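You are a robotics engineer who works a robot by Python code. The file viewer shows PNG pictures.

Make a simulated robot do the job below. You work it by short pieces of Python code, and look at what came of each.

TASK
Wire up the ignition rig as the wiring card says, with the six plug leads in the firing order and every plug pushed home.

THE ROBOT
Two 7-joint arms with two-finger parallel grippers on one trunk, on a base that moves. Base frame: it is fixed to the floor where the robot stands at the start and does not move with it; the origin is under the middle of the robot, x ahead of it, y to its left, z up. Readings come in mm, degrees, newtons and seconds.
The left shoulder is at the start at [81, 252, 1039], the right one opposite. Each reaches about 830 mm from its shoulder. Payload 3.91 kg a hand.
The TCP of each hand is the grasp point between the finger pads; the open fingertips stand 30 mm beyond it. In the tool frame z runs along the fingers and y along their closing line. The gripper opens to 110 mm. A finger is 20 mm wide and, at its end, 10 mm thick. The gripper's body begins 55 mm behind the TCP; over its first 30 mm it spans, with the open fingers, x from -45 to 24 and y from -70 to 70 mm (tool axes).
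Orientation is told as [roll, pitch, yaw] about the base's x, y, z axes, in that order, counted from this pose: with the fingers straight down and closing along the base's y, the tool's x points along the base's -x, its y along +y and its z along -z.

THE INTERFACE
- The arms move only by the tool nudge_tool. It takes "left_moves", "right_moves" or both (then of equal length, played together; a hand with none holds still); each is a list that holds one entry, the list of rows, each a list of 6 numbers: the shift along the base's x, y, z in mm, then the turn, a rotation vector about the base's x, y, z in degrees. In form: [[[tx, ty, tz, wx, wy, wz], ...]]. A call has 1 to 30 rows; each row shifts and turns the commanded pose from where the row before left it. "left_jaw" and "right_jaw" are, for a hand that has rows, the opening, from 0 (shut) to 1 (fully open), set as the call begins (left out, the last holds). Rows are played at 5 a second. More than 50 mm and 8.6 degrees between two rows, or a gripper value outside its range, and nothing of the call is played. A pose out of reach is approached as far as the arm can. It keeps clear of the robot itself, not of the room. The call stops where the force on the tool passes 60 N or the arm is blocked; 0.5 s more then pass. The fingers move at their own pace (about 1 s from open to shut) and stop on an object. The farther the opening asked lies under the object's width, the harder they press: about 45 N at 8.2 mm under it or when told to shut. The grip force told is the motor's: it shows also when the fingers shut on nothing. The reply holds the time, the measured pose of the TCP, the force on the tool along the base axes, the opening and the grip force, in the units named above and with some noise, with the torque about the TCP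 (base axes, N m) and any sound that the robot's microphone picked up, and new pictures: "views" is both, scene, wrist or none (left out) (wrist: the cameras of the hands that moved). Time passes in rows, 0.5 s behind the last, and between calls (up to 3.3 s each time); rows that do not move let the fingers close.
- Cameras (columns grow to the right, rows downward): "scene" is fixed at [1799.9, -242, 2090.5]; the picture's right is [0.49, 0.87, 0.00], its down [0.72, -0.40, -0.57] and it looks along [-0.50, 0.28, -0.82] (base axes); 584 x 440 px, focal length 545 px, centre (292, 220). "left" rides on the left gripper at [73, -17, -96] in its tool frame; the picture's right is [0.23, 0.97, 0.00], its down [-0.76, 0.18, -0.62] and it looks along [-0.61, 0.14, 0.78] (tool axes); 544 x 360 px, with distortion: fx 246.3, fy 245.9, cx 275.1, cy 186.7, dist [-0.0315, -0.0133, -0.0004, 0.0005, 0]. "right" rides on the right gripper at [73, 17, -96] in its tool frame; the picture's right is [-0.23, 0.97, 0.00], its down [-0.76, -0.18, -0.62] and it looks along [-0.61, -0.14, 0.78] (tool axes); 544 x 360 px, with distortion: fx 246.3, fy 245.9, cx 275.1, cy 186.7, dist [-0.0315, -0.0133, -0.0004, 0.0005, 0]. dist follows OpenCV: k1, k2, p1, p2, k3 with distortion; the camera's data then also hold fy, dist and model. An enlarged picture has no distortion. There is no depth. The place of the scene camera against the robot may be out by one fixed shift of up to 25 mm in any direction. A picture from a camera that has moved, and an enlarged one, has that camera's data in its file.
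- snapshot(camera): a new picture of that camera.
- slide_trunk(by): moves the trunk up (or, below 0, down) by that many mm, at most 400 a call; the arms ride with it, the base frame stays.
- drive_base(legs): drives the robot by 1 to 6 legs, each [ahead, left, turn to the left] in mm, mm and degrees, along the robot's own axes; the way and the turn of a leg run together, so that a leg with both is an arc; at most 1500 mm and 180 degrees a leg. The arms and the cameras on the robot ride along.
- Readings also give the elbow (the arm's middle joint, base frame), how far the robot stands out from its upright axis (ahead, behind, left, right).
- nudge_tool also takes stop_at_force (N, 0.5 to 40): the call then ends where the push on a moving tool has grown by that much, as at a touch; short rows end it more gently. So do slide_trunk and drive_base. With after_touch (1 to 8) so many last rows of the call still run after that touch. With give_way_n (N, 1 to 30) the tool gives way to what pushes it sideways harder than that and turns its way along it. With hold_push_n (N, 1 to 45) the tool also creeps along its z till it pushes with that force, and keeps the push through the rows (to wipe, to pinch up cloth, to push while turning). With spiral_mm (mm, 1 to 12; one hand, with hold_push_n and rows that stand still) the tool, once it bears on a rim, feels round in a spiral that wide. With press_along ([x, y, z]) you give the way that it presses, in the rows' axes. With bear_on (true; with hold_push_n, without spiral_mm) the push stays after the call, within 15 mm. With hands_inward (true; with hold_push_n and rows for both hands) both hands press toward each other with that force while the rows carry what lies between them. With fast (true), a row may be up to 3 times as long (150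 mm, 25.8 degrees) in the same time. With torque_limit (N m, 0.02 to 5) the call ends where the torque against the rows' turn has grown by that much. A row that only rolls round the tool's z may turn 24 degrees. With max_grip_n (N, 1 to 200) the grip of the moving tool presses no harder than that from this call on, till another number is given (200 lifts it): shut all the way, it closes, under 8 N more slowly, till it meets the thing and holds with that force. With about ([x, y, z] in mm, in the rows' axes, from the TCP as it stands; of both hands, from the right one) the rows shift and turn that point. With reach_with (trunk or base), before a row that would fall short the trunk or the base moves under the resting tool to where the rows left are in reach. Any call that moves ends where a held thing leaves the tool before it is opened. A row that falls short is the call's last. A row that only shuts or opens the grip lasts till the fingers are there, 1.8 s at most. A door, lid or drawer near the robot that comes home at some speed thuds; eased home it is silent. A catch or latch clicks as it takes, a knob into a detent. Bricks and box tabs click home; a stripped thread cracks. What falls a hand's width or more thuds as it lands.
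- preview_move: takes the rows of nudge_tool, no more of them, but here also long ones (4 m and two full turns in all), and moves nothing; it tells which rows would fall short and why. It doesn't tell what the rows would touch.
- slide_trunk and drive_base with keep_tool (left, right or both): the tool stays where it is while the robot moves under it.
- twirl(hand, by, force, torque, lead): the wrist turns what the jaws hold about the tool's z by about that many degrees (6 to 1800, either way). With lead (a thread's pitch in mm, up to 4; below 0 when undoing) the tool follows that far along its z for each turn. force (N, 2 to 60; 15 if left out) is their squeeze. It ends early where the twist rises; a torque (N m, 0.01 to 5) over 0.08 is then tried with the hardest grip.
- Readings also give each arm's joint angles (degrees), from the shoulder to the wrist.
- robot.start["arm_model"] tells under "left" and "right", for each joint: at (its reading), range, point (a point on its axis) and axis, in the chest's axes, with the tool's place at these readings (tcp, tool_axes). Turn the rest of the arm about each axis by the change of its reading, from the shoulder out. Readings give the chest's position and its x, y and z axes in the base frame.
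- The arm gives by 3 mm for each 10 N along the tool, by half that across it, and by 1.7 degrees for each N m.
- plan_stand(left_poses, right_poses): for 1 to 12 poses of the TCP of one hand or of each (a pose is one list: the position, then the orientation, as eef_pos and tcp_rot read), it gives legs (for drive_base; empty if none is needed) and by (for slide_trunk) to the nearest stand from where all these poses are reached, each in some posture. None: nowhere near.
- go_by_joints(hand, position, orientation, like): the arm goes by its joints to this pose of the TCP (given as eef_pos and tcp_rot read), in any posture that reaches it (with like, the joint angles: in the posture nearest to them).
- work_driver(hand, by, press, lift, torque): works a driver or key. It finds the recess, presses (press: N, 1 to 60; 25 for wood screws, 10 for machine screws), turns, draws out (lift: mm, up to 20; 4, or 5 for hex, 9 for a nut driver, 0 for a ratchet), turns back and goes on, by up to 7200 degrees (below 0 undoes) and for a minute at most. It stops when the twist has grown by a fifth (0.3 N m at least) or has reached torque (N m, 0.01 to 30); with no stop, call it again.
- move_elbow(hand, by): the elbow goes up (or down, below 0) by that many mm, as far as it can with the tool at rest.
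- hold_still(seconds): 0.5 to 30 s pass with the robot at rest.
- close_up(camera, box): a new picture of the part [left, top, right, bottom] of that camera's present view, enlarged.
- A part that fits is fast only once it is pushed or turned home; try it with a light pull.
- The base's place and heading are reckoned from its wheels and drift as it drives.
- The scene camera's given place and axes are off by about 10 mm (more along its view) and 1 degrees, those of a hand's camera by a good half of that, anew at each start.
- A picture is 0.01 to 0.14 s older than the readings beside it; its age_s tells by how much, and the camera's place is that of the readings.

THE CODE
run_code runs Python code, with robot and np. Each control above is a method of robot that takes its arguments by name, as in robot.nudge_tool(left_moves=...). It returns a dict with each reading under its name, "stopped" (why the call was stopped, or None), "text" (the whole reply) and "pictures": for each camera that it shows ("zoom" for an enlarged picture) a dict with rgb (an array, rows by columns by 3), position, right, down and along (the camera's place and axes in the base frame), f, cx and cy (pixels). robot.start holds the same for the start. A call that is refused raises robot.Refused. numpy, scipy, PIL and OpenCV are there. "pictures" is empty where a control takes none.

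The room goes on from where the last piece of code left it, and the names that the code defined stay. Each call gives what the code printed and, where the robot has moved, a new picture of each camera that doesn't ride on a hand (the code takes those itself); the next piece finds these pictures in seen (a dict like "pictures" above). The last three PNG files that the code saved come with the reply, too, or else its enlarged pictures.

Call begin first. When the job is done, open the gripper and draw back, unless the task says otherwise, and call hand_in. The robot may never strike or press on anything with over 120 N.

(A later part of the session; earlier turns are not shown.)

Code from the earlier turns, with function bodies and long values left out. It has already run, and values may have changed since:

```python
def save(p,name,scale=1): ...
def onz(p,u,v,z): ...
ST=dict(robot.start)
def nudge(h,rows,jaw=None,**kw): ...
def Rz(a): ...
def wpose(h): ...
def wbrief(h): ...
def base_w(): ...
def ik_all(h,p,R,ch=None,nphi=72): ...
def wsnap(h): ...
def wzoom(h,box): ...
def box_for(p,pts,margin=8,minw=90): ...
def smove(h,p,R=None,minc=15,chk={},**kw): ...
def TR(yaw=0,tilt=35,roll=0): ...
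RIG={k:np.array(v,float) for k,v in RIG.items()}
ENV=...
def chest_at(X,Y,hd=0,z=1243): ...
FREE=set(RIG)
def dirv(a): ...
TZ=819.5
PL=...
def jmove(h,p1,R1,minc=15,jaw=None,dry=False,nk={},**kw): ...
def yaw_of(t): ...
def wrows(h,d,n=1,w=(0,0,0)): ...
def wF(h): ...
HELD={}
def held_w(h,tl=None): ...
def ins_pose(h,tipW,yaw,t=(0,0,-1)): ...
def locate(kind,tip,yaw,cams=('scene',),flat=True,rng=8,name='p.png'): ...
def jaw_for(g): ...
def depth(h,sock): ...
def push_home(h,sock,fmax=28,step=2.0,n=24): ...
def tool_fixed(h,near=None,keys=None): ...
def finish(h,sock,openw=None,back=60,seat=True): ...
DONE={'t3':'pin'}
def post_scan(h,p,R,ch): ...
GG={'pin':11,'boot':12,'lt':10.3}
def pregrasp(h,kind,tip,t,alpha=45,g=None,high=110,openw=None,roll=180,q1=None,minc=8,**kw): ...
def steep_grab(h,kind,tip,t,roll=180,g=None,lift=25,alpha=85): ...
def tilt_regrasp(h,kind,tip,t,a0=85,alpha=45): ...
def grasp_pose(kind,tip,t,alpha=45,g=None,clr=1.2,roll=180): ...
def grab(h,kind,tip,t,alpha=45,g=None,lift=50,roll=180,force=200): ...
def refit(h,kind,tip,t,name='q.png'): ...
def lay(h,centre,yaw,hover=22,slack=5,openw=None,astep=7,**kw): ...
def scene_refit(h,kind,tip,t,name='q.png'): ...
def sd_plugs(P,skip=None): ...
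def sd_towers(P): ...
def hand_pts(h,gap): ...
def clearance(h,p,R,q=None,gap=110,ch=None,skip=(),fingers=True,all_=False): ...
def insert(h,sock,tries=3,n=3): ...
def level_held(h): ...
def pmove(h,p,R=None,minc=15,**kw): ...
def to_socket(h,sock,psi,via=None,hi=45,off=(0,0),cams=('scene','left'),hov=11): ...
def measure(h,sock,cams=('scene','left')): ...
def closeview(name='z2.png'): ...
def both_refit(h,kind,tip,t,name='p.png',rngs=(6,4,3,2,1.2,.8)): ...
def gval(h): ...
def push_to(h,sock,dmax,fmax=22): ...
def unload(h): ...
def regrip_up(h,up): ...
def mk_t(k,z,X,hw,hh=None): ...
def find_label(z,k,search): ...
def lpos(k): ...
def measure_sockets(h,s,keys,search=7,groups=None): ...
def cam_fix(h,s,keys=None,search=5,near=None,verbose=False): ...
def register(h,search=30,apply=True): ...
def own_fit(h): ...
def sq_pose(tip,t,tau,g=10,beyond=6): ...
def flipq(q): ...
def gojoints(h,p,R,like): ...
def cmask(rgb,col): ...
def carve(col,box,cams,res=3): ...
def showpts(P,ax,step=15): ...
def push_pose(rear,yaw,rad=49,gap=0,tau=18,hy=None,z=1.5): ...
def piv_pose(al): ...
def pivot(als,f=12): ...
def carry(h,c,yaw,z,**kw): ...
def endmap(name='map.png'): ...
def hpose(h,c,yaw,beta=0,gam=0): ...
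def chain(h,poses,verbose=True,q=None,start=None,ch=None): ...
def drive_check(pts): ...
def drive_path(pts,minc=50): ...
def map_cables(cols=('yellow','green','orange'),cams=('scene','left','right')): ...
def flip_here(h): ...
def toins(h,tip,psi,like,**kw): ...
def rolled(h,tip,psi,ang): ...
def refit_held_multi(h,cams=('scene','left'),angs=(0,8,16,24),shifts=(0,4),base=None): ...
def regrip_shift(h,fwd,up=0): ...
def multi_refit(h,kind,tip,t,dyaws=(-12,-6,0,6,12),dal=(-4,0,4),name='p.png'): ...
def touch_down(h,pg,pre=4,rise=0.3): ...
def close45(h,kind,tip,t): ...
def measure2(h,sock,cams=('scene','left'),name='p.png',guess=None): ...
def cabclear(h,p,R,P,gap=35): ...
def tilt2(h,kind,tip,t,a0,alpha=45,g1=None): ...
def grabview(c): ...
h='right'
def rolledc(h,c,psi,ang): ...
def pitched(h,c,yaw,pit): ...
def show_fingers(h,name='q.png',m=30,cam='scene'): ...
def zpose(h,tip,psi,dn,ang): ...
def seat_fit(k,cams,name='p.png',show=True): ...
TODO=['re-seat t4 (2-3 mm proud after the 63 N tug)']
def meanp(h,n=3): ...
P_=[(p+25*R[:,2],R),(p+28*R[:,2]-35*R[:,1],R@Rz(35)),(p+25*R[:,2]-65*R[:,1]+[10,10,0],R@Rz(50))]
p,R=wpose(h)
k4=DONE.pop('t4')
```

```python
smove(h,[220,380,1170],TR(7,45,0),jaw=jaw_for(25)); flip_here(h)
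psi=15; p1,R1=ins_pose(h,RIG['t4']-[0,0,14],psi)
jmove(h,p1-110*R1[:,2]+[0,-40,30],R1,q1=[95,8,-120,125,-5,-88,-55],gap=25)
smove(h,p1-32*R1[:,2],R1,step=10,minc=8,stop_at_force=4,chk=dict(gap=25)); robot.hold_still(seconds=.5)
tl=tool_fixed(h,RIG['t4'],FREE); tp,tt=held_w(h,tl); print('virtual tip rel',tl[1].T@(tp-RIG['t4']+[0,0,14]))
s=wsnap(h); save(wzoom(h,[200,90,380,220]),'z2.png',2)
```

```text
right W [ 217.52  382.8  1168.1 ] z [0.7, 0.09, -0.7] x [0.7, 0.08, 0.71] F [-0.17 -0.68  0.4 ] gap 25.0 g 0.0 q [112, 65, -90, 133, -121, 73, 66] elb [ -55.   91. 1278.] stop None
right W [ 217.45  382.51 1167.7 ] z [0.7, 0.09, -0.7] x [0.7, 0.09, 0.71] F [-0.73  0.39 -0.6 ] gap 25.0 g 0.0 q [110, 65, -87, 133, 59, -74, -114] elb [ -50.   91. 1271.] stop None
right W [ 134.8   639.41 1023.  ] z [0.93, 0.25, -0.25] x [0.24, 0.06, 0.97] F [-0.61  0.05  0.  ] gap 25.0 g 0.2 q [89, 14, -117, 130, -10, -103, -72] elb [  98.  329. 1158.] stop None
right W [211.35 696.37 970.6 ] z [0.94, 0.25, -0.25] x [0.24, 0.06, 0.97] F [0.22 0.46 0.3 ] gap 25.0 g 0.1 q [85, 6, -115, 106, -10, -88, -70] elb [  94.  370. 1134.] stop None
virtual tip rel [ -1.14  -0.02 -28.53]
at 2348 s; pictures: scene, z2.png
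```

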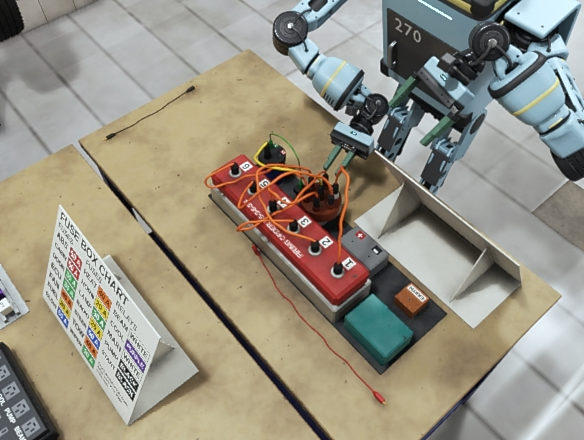

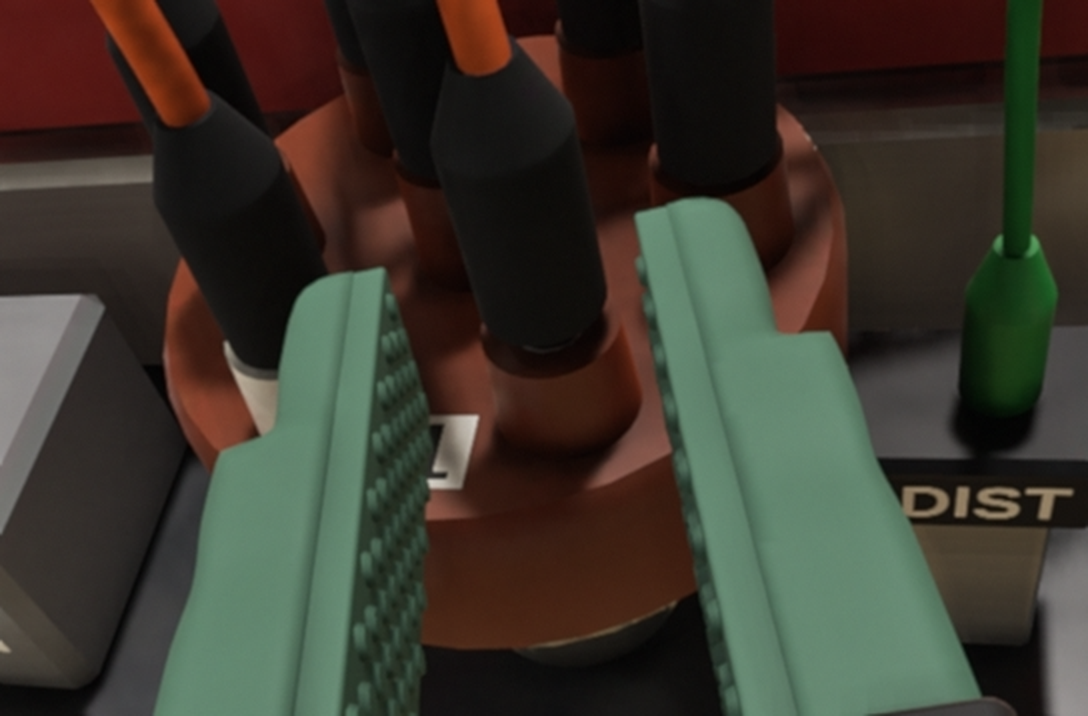

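```python
p,R=wpose(h); r=nudge(h,wrows(h,R@np.array([1.1,0,29.0]),10)+[[0]*6]*2,stop_at_force=4); print(r['stopped'],wF(h))
nudge(h,[[0]*6]*2,jaw=0.0,max_grip_n=200); print(ST['right_finger_gap'],wF(h)); unload(h); print(wF(h),depth(h,'t4'))
sn=push_home(h,'t4',fmax=26,step=1.5,n=12); print('snap',sn)
save(wzoom(h,[230,100,350,210]),'z2.png',2)
```

```text
None [ 0.17  0.27 -0.1 ]
15.0 [-0.56 -0.58  0.  ]
[-0.56 -0.58  0.  ] 12.290344146387156
  d 12.3 F [-1.08 -2.2   2.5 ] []
  d 12.3 F [-0.3  -1.16  5.3 ] []
  d 12.5 F [-1.77 -3.68 11.3 ] []
  d 13.6 F [-1.57 -2.08 11.5 ] []
  d 14.8 F [-1.32 -1.52 11.8 ] []
  d 16.4 F [-0.3  -1.99 11.9 ] []
  d 16.5 F [-2.17 -1.61 16.  ] []
  d 16.6 F [-1.6  -4.23 20.1 ] []
  d 16.6 F [-0.69 -1.48 21.1 ] []
  d 15.9 F [-1.75 -3.99 25.5 ] []
  d 15.9 F [-1.32 -2.34 25.9 ] []
  d 15.9 F [-3.02 -5.32 31.2 ] []
snap False
at 2363 s; pictures: scene, z2.png
```

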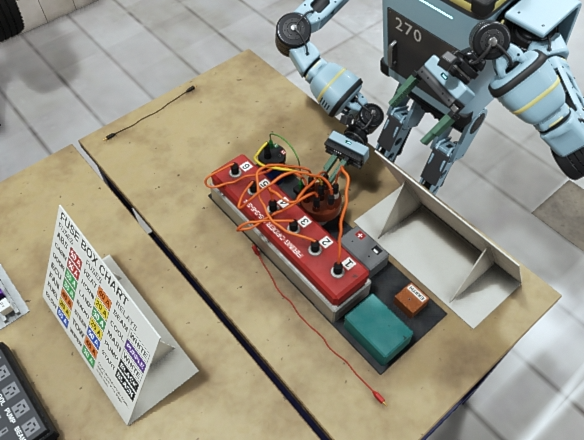

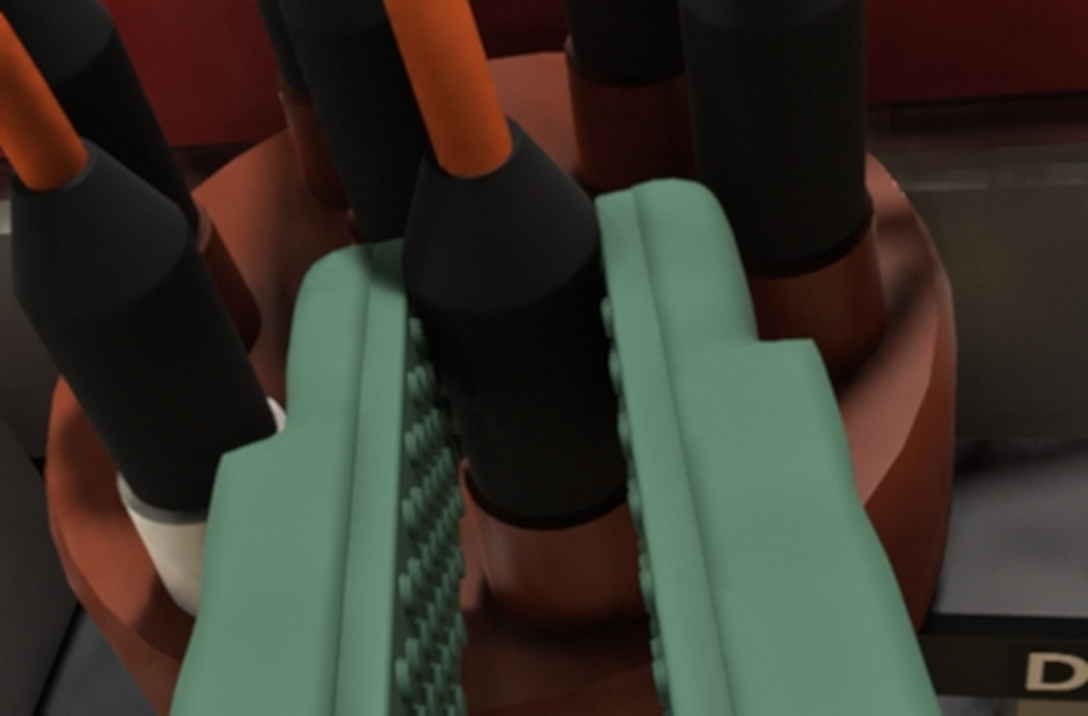

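```python
print(finish(h,'t4',seat=False,openw=23,back=45)); TODO.clear()
p,R=wpose(h); smove(h,p-25*R[:,2]+[0,-10,0],step=10,minc=5,stop_at_force=4); nudge(h,[[0]*6]*3,jaw=jaw_for(80))
s=wsnap(h); z=wzoom(h,box_for(s,np.array([[x,y,z] for x in (245,340) for y in (680,785) for z in (925,985)],float),2)); save(np.clip(np.array(z['rgb']).astype(float)*1.5,0,255).astype(np.uint8),'z2.png',2)
save(np.vstack([seat_fit(k,('scene','right','left')) for k in ('t4','t1')]),'p.png')
```

```text
pull: depth 15.4 F [1.98 2.49 0.9 ]
right W [194.97 690.87 974.7 ] z [0.94, 0.25, -0.25] x [0.24, 0.06, 0.97] F [-0.58  0.56 -0.4 ] gap 23.1 g 0.1 q [85, 7, -116, 109, -10, -90, -70] elb [  93.  366. 1137.] stop None
[]
False
right W [172.36 674.37 981.5 ] z [0.94, 0.25, -0.25] x [0.24, 0.06, 0.97] F [ 0.32  0.02 -0.1 ] gap 23.1 g 0.1 q [86, 9, -117, 116, -11, -95, -70] elb [  95.  357. 1138.] stop None
at 2376 s; pictures: scene, z2.png, p.png
```

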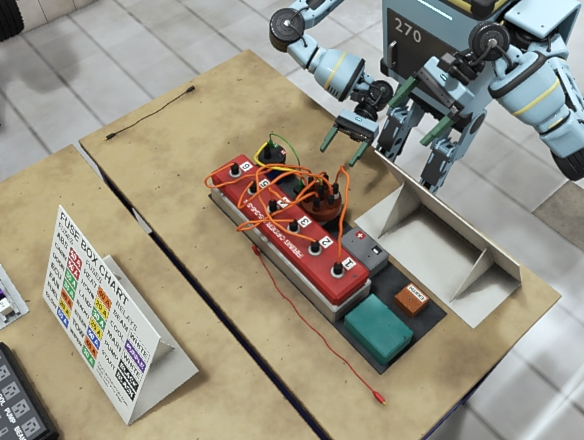

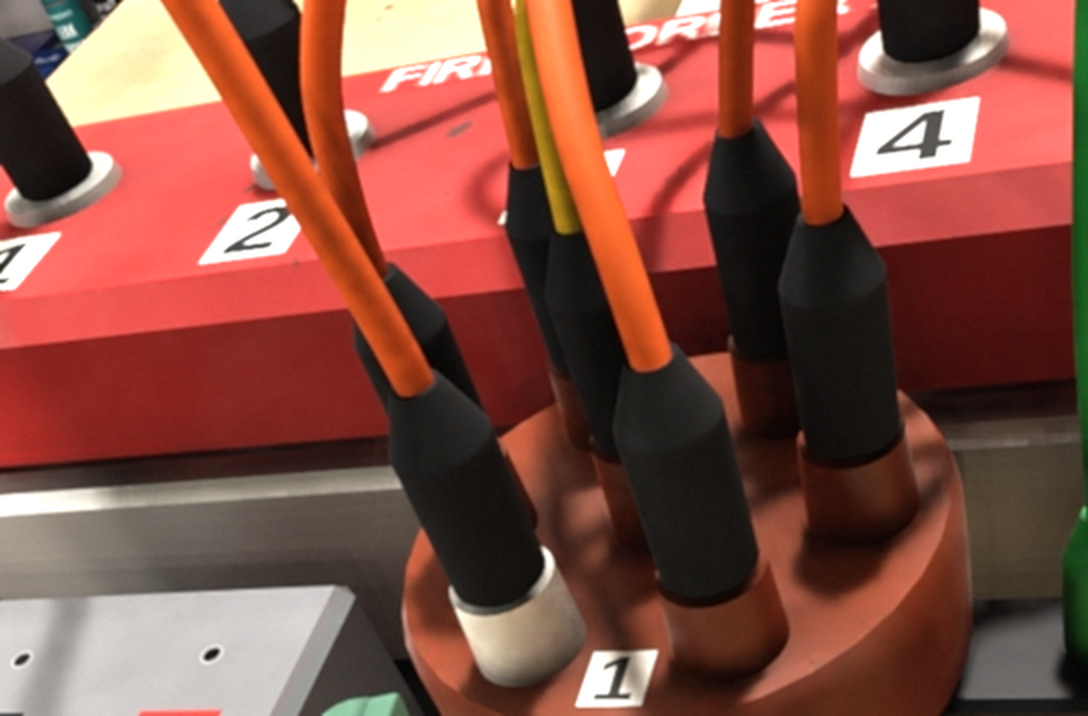

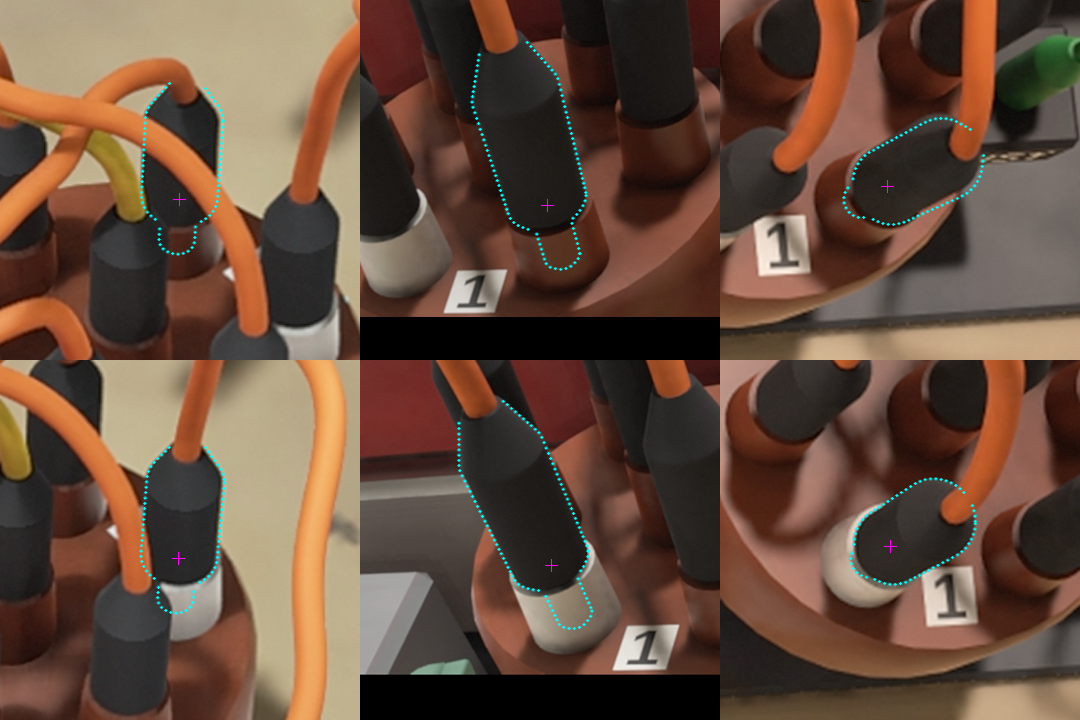

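```python
p,R=wpose(h); nudge(h,[[0]*6]*3,jaw=jaw_for(35)); smove(h,p+[-10,-60,90],TR(20,62,0),step=15,minc=8); smove(h,[200,400,1270],TR(10,48,0))
print(GG,PL['lt'],list(ENV.keys()))
for al in (45,55,65):
    pg,Rg=grasp_pose('lt',np.array([0,0,TZ+6.5]),dirv(0),al,g=10*np.sin(np.radians(al))+1.0,clr=0.3); HELD['left']=dict(kind='lt',tip=Rg.T@(np.array([0,0,TZ+6.5])-pg),t=Rg.T@dirv(0))
    for k in ('sp','sm','earth'):
        out=[]
        for psi in (-85,-80,-75,-70,-65,-60):
            p1,R1=ins_pose('left',RIG[k]-[0,0,12],psi); out.append((psi,clearance('left',p1,R1,gap=20,fingers=False)[:2]))
        print(al,k,out)
del HELD['left']
```

```text
right W [ 160.98  614.72 1070.2 ] z [0.83, 0.3, -0.47] x [0.44, 0.16, 0.88] F [-0.41  0.   -1.1 ] gap 35.2 g 0.2 q [99, 25, -106, 135, 14, -88, -80] elb [  91.  270. 1221.] stop None
right W [ 200.64  399.1  1269.9 ] z [0.73, 0.13, -0.67] x [0.66, 0.12, 0.74] F [ 0.6  -0.46  0.3 ] gap 35.2 g 0.0 q [126, 62, -87, 130, 74, -78, -118] elb [ -59.  100. 1323.] stop None
{'pin': 11, 'boot': 12, 'lt': 10.3} {'parts': [[(0, 0.8), (1.6, 2), (12, 2)], [(12, 5.7), (13, 6.5), (34.3, 6.5), (44.3, 3)]], 'r': 6.5, 'L': 44.3, 'front': 12, 'bl': 22} ['table', 'card', 'engine', 'cap', 'coil', 'distb', 'supply', 'earth', 'teal', 'card2', 'plugs', 'towers']
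45 sp [(-85, (2.1, 'engine')), (-80, (8.4, 'engine')), (-75, (14.1, 'engine')), (-70, (20.7, 'engine')), (-65, (27.8, 'engine')), (-60, (34.4, 'engine'))]
45 sm [(-85, (10.3, 'engine')), (-80, (16.5, 'engine')), (-75, (23.7, 'engine')), (-70, (27.3, 'engine')), (-65, (32.1, 'engine')), (-60, (37.6, 'engine'))]
45 earth [(-85, (35.9, 'teal')), (-80, (38.5, 'teal')), (-75, (42.3, 'card')), (-70, (38.2, 'card')), (-65, (34.6, 'card')), (-60, (30.4, 'card'))]
55 sp [(-85, (1.3, 'engine')), (-80, (8.1, 'engine')), (-75, (15.3, 'engine')), (-70, (21.1, 'supply')), (-65, (21.1, 'supply')), (-60, (21.1, 'supply'))]
55 sm [(-85, (15.0, 'engine')), (-80, (17.9, 'engine')), (-75, (23.2, 'engine')), (-70, (29.5, 'engine')), (-65, (36.2, 'engine')), (-60, (32.3, 'card'))]
55 earth [(-85, (27.9, 'teal')), (-80, (32.1, 'teal')), (-75, (35.7, 'card')), (-70, (30.7, 'card')), (-65, (24.1, 'card')), (-60, (16.4, 'card'))]
65 sp [(-85, (1.8, 'engine')), (-80, (6.1, 'supply')), (-75, (5.2, 'supply')), (-70, (5.2, 'supply')), (-65, (5.2, 'supply')), (-60, (5.2, 'supply'))]
65 sm [(-85, (13.7, 'engine')), (-80, (20.1, 'engine')), (-75, (27.3, 'engine')), (-70, (30.2, 'earth')), (-65, (24.5, 'card')), (-60, (10.7, 'card'))]
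65 earth [(-85, (22.7, 'teal')), (-80, (28.1, 'teal')), (-75, (28.3, 'card')), (-70, (21.5, 'card')), (-65, (15.5, 'card')), (-60, (9.1, 'card'))]
at 2382 s; pictures: scene
```

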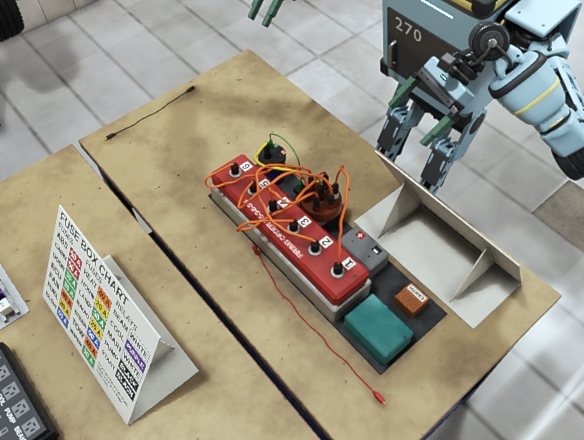

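```python
L='left'; al=56
pg,Rg=grasp_pose('lt',np.array([0,0,TZ+6.5]),dirv(0),al,g=10.7,clr=0.3); HELD[L]=dict(kind='lt',tip=Rg.T@(np.array([0,0,TZ+6.5])-pg),t=Rg.T@dirv(0)); print(HELD[L])
for Xb in (60,140,220,300):
  for Yb in (1545,):
    for z in (1243,1170):
        ch=chest_at(Xb,Yb,-90,z); print(Xb,Yb,z,[(k,post_scan(L,*ins_pose(L,RIG[k]-[0,0,12],-72),ch)) for k in ('sp','earth')])
del HELD[L]
print(drive_check([(-300,1000,0),(-370,1400,-10),(-300,1680,-45),(0,1700,-90),(200,1580,-90)]))
```

```text
{'kind': 'lt', 'tip': array([-19.16,   0.  ,  42.19]), 't': array([-0.83,  0.  ,  0.56])}
60 1545 1243 [('sp', (98, 51, 98, [76, 30, -87, 78, 10, -64, -90])), ('earth', (59, 24, 106, [87, 42, -120, 120, 4, -88, -58]))]
60 1545 1170 [('sp', (100, 43, 100, [103, 35, -104, 92, 23, -69, -81])), ('earth', (26, 10, 48, [17, 0, -13, 134, 153, 78, 23]))]
140 1545 1243 [('sp', (101, 43, 101, [79, 20, -91, 73, 12, -69, -86])), ('earth', (71, 28, 79, [24, 18, -45, 116, -29, -85, -117]))]
140 1545 1170 [('sp', (92, 40, 92, [104, 24, -105, 88, 25, -75, -78])), ('earth', (39, 16, 43, [20, -4, -27, 128, 141, 83, 32]))]
220 1545 1243 [('sp', (76, 30, 96, [77, 7, -87, 63, 9, -72, -88])), ('earth', (68, 27, 73, [27, 7, -50, 107, -37, -88, -117]))]
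220 1545 1170 [('sp', (86, 34, 88, [104, 11, -105, 79, 28, -78, -77])), ('earth', (42, 17, 103, [120, 4, -130, 119, -139, 96, 146]))]
300 1545 1243 [('sp', (38, 15, 100, [78, -8, -89, 46, 10, -69, -87])), ('earth', (51, 20, 75, [33, -3, -58, 96, -39, -92, -111]))]
300 1545 1170 [('sp', (55, 22, 81, [95, -1, -92, 66, 19, -82, -85])), ('earth', (38, 15, 105, [114, -5, -122, 107, 43, -100, -40]))]
(129, 'right', 'card', [-300.0, 1000.0, 0.0])
at 2382 s; pictures: none, as the robot has not moved
```

```python
drive_path([(-340,1000,0)])
pl,Rl=wpose(L); ql=np.array(ST['left_joint angles']); print(pl)
c=jmove(L,[-120,1620,1330],TR(95,55,0),dry=True)
jmove(L,[-120,1620,1330],TR(95,55,0)); save(wsnap(L),'l.png',2)
```

```text
drive clearance (133, 'left', 'card', [-312.0, 893.0, 0.0])
base [-339.82  995.83    0.11] stop None []
[  91.13 1247.85 1274.3 ]
{'ok': False, 'clear': (151.4, 'card', [-10.0, 55.0, 30.0]), 'other': 374, 'margin': 2, 'jump': 123, 'q1': [43, 133, -21, 122, 76, -100, -77], 'n': 16}
Traceback (most recent call last):
  File "code329", line 4, in <module>
    jmove(L,[-120,1620,1330],TR(95,55,0)); save(wsnap(L),'l.png',2)
    ~~~~~^^^^^^^^^^^^^^^^^^^^^^^^^^^^^^^^
  File "code43", line 45, in jmove
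    raise RuntimeError(('plan',c))
RuntimeError: ('plan', {'ok': False, 'clear': (151.4, 'card', [-10.0, 55.0, 30.0]), 'other': 374, 'margin': 2, 'jump': 123, 'q1': [43, 133, -21, 122, 76, -100, -77], 'n': 16})
at 2386 s; pictures: scene
```

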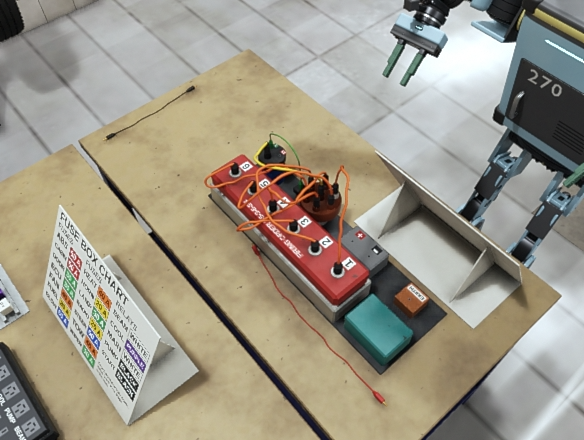

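```python
for pp,yw in (([120,1560,1300],70),([140,1500,1300],55),([150,1450,1300],40)):
    c=jmove(L,pp,TR(yw,65,0),dry=True)
    if c['ok'] and c['margin']>8:
        jmove(L,pp,TR(yw,65,0)); break
save(wsnap(L),'l.png',2)
```

```text
{'ok': True, 'clear': (145.9, 'card', [-10.0, 55.0, 30.0]), 'other': 368, 'margin': 2, 'jump': 30, 'q1': [-10, 127, 21, 106, 58, -90, -77], 'n': 15}
{'ok': True, 'clear': (140.9, 'card', [-10.0, 65.0, 30.0]), 'other': 382, 'margin': 14, 'jump': 15, 'q1': [148, 66, -122, 113, 45, -98, -91], 'n': 10}
left W [ 140.12 1500.39 1299.6 ] z [0.51, 0.75, -0.42] x [0.24, 0.35, 0.91] F [ 0.07  0.29 -0.8 ] gap 109.8 g 0.0 q [91, 65, -53, 113, 25, -112, -111] elb [-164. 1540. 1235.] stop None
at 2388 s; pictures: scene, l.png
```

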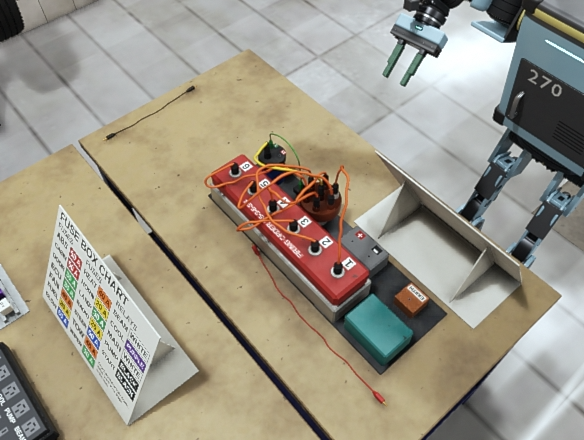

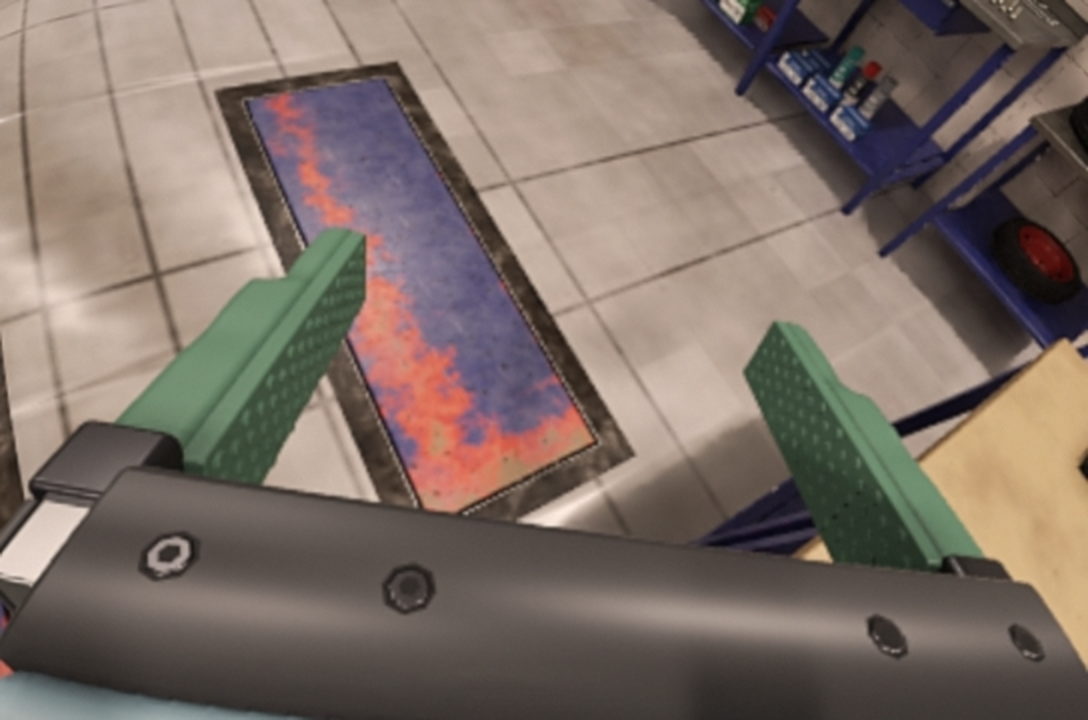

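```python
s=wsnap(L); print([onz(s,u/2,v/2,0).round() for u,v in ((217,90),(398,62),(635,455),(20,470),(850,212),(740,95))])
jmove(L,pl,Rl,q1=ql)
drive_path([(-360,1400,0),(-340,1680,-45),(-40,1720,-90),(170,1600,-90)])
print(register(L,search=40)); print(base_w()); save(wsnap(L),'l.png',2); save(wsnap(h),'r.png',2)
```

```text
[array([  78., 3485.,    0.]), array([ 796., 3485.,    0.]), array([ 797., 1571.,   -0.]), array([-703., 2235.,    0.]), array([2431., 2081.,    0.]), array([2394., 2917.,    0.])]
left W [  89.98 1247.42 1276.1 ] z [0.68, -0.18, -0.71] x [0.69, -0.18, 0.7] F [-0.48  0.12  0.3 ] gap 109.8 g 0.1 q [90, 57, -41, 129, 74, -96, -133] elb [-126. 1518. 1232.] stop None
drive clearance (132, 'right', 'card', [-343.0, 1063.0, 0.0])
base [-361.84 1377.99    0.41] stop None []
base [-338.66 1688.06  -44.09] stop None []
base [ -48.67 1717.42  -89.79] stop None []
base [ 167.84 1606.43  -89.89] stop None []
reg left 4 dx,dy,dpsi,dz [ 3.57 -7.89  0.5  -0.5 ] res 0.14
reg left 8 dx,dy,dpsi,dz [ 0.07 -0.07  0.01 -0.48] res 0.17
[ 0.07 -0.07  0.01 -0.48]
[ 170.4  1615.87  -90.41]
at 2408 s; pictures: scene, l.png, r.png
```

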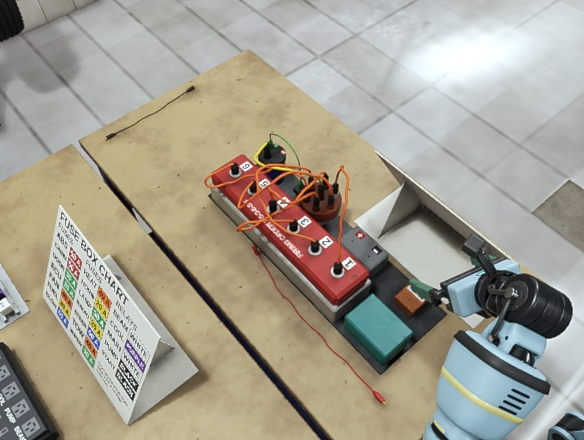

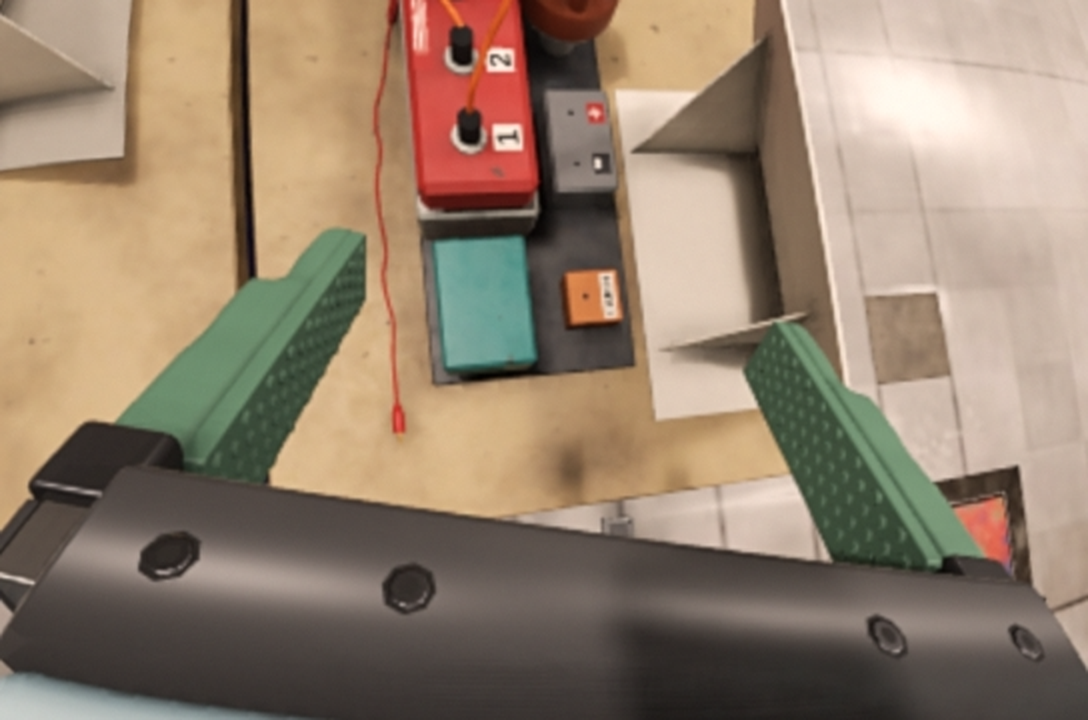

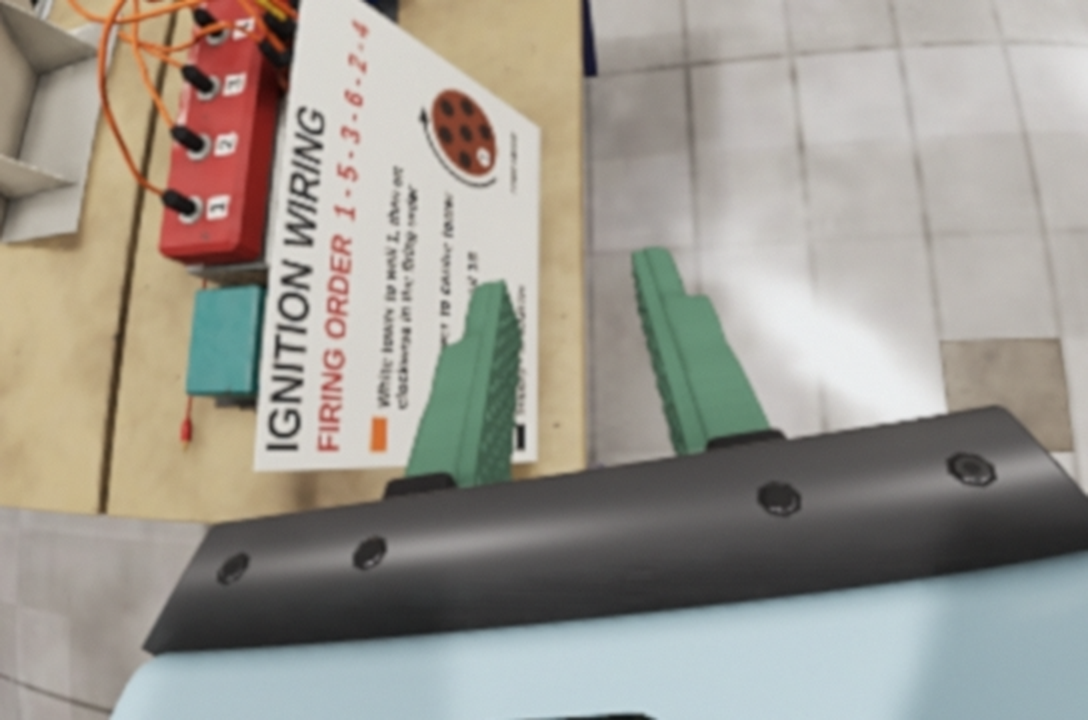

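```python
h='left'
tR,dR_=locate('lt',[521,1208],87,cams=('scene','left'),flat=False)
tR[2]=TZ+6.5; dR_=dirv(yaw_of(dR_))
pg,Rg=grasp_pose('lt',tR,dR_,56,g=10.7); print(clearance(h,pg,Rg,gap=26,all_=True))
for Xb,Yb in ((170,1616),(170,1560),(250,1560),(250,1616)):
    ch=chest_at(Xb,Yb,-90); Q,E,m=ik_all(h,pg,Rg,ch,nphi=48); o=np.argsort(-m)[:2]; print(Xb,Yb,[(round(m[i]),Q[i].round().astype(int).tolist()) for i in o])
wbrief(h)
```

```text
lt tip [ 521.39 1210.06  827.49] yaw 90.0 pitch 0.1 [(125, 125), (120, 120)]
[(-1.7, 'teal', [24.0, 58.0, -55.0]), (1.2, 'table', [10.0, -23.0, 30.0]), (64.1, 'engine', [0.0, 0.0, -190.0])]
170 1616 [(25, [91, 37, -114, 60, -69, 90, 20]), (24, [95, 35, -123, 60, -63, 86, 18])]
170 1560 [(30, [93, 45, -117, 78, -72, 85, 28]), (25, [87, 47, -107, 78, -77, 90, 29])]
250 1560 [(29, [89, 39, -110, 81, 107, -86, -141]), (29, [89, 39, -110, 81, -73, 86, 39])]
250 1616 [(28, [93, 29, -117, 63, -65, 87, 28]), (25, [88, 31, -109, 63, -71, 90, 30])]
left W [ 416.98 1182.75 1276.4 ] z [-0.19, -0.68, -0.71] x [-0.19, -0.68, 0.7] F [-0.03 -0.1  -0.1 ] gap 109.8 g 0.2 q [90, 57, -41, 129, 74, -96, -133] elb [ 690. 1397. 1230.] stop None
at 2408 s; pictures: p.png
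```

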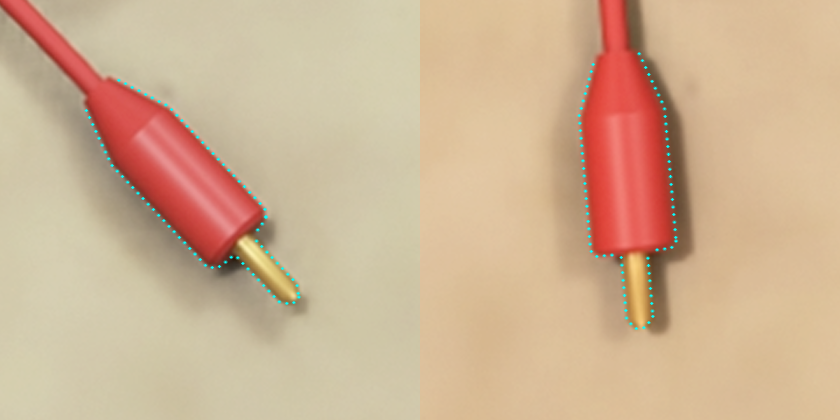

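```python
drive_path([(200,1570,-90)]); register(h,search=15); print(base_w())
pg,Rg=grasp_pose('lt',tR,dR_,90,g=12); Q,E,m=ik_all(h,pg,Rg,nphi=48); i=np.argmax(m-100*(Q[:,5]>0)); print(Q[i].round(),m[i],clearance(h,pg,Rg,gap=26,all_=True))
tb2,tt2=pregrasp(h,'lt',tR,dR_,alpha=90,g=12,high=130,openw=26,q1=Q[i])
```

```text
drive clearance (202, 'right', 'card', [200.0, 1570.0, -90.0])
base [ 200.48 1565.22  -90.11] stop None []
reg left 4 dx,dy,dpsi,dz [-0.04  1.04  0.02 -0.07] res 0.14
reg left 9 dx,dy,dpsi,dz [ 0.07 -0.03  0.01 -0.08] res 0.27
[ 200.79 1564.28  -90.14]
[  62.   60.  -78.  109.   65.  -75. -130.] 35.39455637201485 [(1.2, 'table', [-10.0, -13.0, 30.0]), (30.2, 'teal', [24.0, 70.0, -55.0]), (122.3, 'engine', [73.0, -17.0, -96.0])]
grasp clearance (30.2, 'teal', [24.0, 70.0, -55.0])
left W [ 521.1  1188.32  980.8 ] z [-0.0, 0.0, -1.0] x [-0.0, -1.0, -0.0] F [ 0.5  -0.44 -0.9 ] gap 26.0 g 0.1 q [62, 63, -57, 119, 74, -95, -130] elb [ 738. 1409. 1149.] stop None
left W [ 521.89 1185.83  871.8 ] z [0.01, -0.0, -1.0] x [0.01, -1.0, 0.0] F [ 0.37  0.62 -0.4 ] gap 26.0 g 0.1 q [52, 60, -63, 111, 63, -83, -132] elb [ 724. 1412. 1114.] stop None
lateral 1.7 dz 1.1 dyaw -0.3 [(118, 116)]
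at 2414 s; pictures: scene, p.png
```

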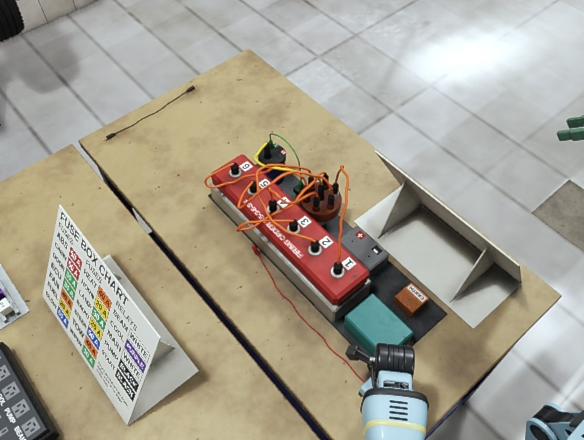

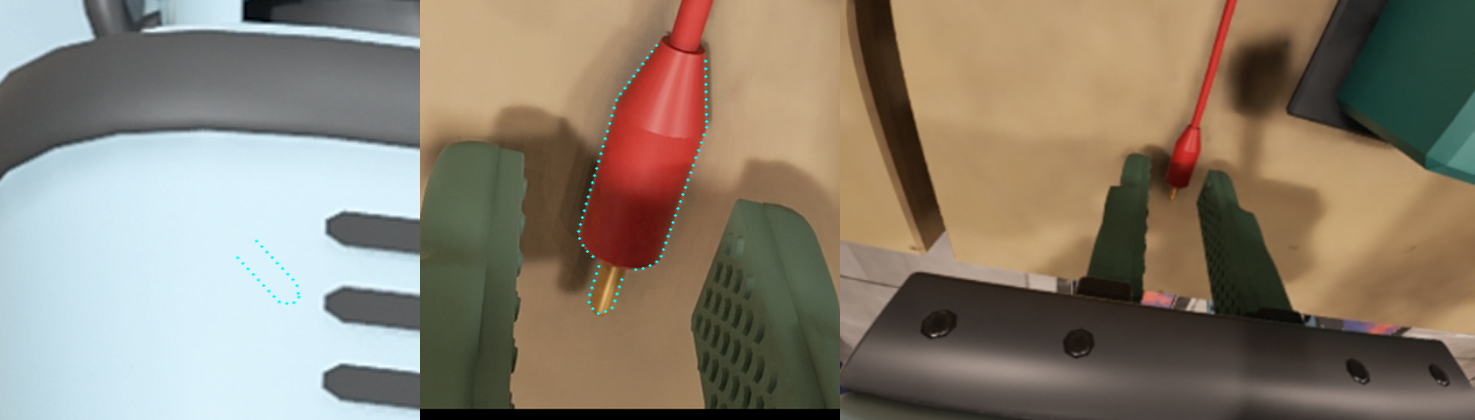

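```python
grab(h,'lt',tb2,tt2,alpha=90,g=12,lift=10)
carry(h,(535,1250),92,10,step=10,astep=4,minc=4)
tb,tt_=lay(h,(535,1250),92,hover=9,openw=19)
pg,Rg=grasp_pose('lt',tb,tt_,56,g=10.7); print(clearance(h,pg,Rg,gap=20,all_=True),post_scan(h,pg,Rg,None)); save(wsnap(h),'l.png',2)
```

```text
touch True [-1.9  -0.47 -0.1 ] F [-0.36  0.2   0.3 ]
closed gap 11.4 g 45.1 [-24.6    0.    24.67] [-1.  0. -0.]
gap 11.4
left W [ 534.03 1249.97  859.7 ] z [-0.0, 0.0, -1.0] x [0.03, -1.0, -0.0] F [ 0.19 -0.05  0.4 ] gap 11.4 g 45.5 q [45, 68, -64, 121, 60, -77, -127] elb [ 753. 1455. 1130.] stop None
left W [ 535.76 1249.09  857.7 ] z [-0.0, 0.0, -1.0] x [0.03, -1.0, -0.0] F [0.24 0.14 0.  ] gap 11.4 g 44.3 q [45, 68, -64, 121, 60, -77, -127] elb [ 753. 1455. 1130.] stop None
touch True [ 0.73  0.34 -1.03] F [-0.32 -0.02  0.  ]
refit [ 537.19 1273.31  826.  ] 91.0 [(80, 79)]
[(1.2, 'table', [10.0, -10.0, 30.0]), (34.3, 'teal', [24.0, 70.0, -85.0]), (121.7, 'engine', [0.0, 0.0, -190.0])] (73, 29, 132, [83, 53, -107, 91, 100, -86, -143])
at 2425 s; pictures: scene, q.png, l.png
```

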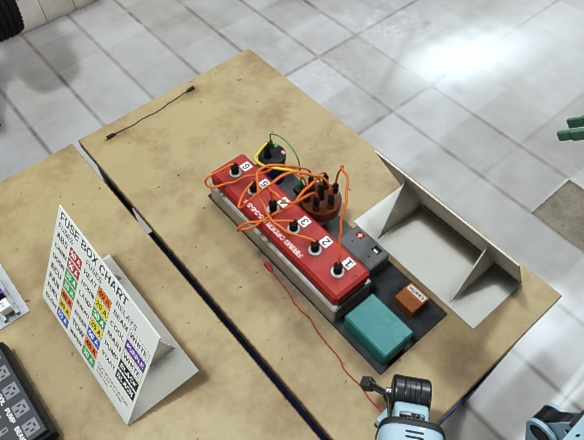

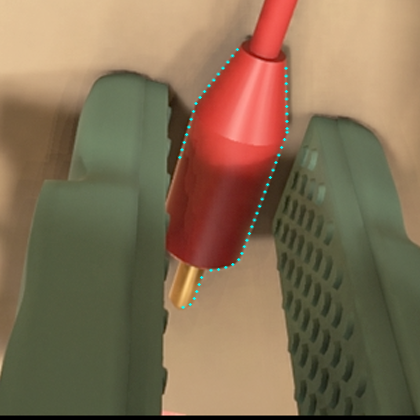

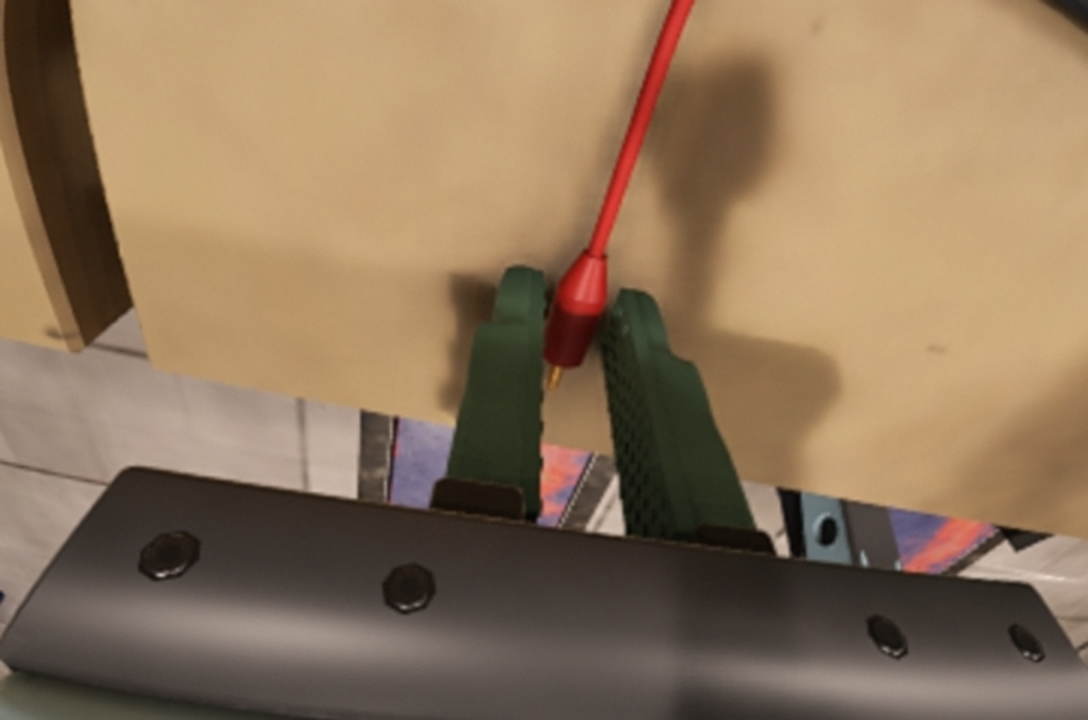

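```python
nudge(h,wrows(h,[0,0,22],3)+[[0]*6],jaw=jaw_for(24))
jmove(h,pg+[0,0,20],Rg,q1=[83,53,-107,91,100,-86,-143],gap=24,minc=5,step=15,astep=4)
smove(h,pg+[0,0,9],Rg,minc=3,step=6); robot.hold_still(seconds=.5)
tb2,tt2=both_refit(h,'lt',tb,tt_,rngs=(4,3,2,1.2,.8))
```

```text
left W [ 538.56 1233.96  872.4 ] z [-0.01, 0.55, -0.83] x [0.01, -0.83, -0.55] F [-0.75  0.3  -1.  ] gap 24.3 g 0.0 q [56, 53, -65, 94, 84, -106, -141] elb [ 699. 1386. 1098.] stop None
left W [ 537.72 1233.15  858.9 ] z [-0.01, 0.56, -0.83] x [0.02, -0.83, -0.56] F [ 0.5  -0.44 -0.1 ] gap 24.3 g 0.1 q [55, 52, -65, 92, 84, -105, -141] elb [ 698. 1382. 1089.] stop None
refit [ 535.98 1274.25  826.01] yaw 91.0 moved [-1.22  0.94  0.01] [(94, 2), (82, 76)] body centre in tool [ 5.37  2.09 36.05]
at 2430 s; pictures: scene, p.png
```

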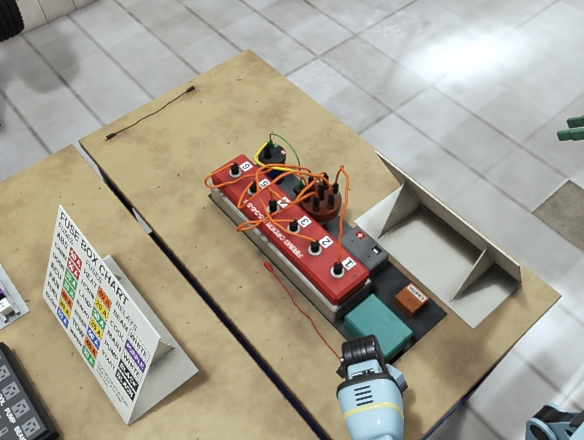

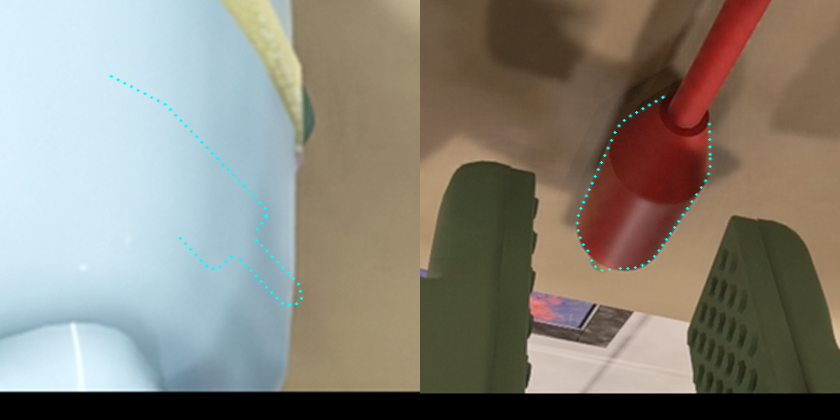

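```python
tbm=(tb+tb2)/2; tbm[0]=tb2[0]
pg,Rg=grasp_pose('lt',tbm,tt2,56,g=10.3); print(touch_down(h,pg,rise=0))
for i in range(3):
    F=wF(h)
    if F[2]>1.2: break
    nudge(h,wrows(h,[0,0,-0.5],1)+[[0]*6]*2)
print(wF(h)); close45(h,'lt',tbm,tt2); ims=[own_fit(h)]
for d in ([0,0,12],[0,0,15],[0,0,15]):
    r=nudge(h,wrows(h,d,2)+[[0]*6]); ims.append(own_fit(h))
save(np.hstack(ims),'q.png')
```

```text
touch True [-1.02  0.65 -1.16] F [-0.29  0.08 -1.  ]
True
[-0.31  0.39  3.1 ]
gap 11.2 {'kind': 'lt', 'tip': array([-16.77,   0.  ,  40.23]), 't': array([-0.83,  0.  ,  0.56])} g 7.6 axis depth 6.5
own: axis depth from corner 6.68 y 0.24 gap 11.2 [(17, 9)]
own: axis depth from corner 7.14 y 0.27 gap 11.1 [(16, 15)]
own: axis depth from corner 7.12 y 0.23 gap 11.1 [(17, 17)]
own: axis depth from corner 7.2 y 0.16 gap 11.1 [(17, 17)]
at 2438 s; pictures: scene, q.png
```

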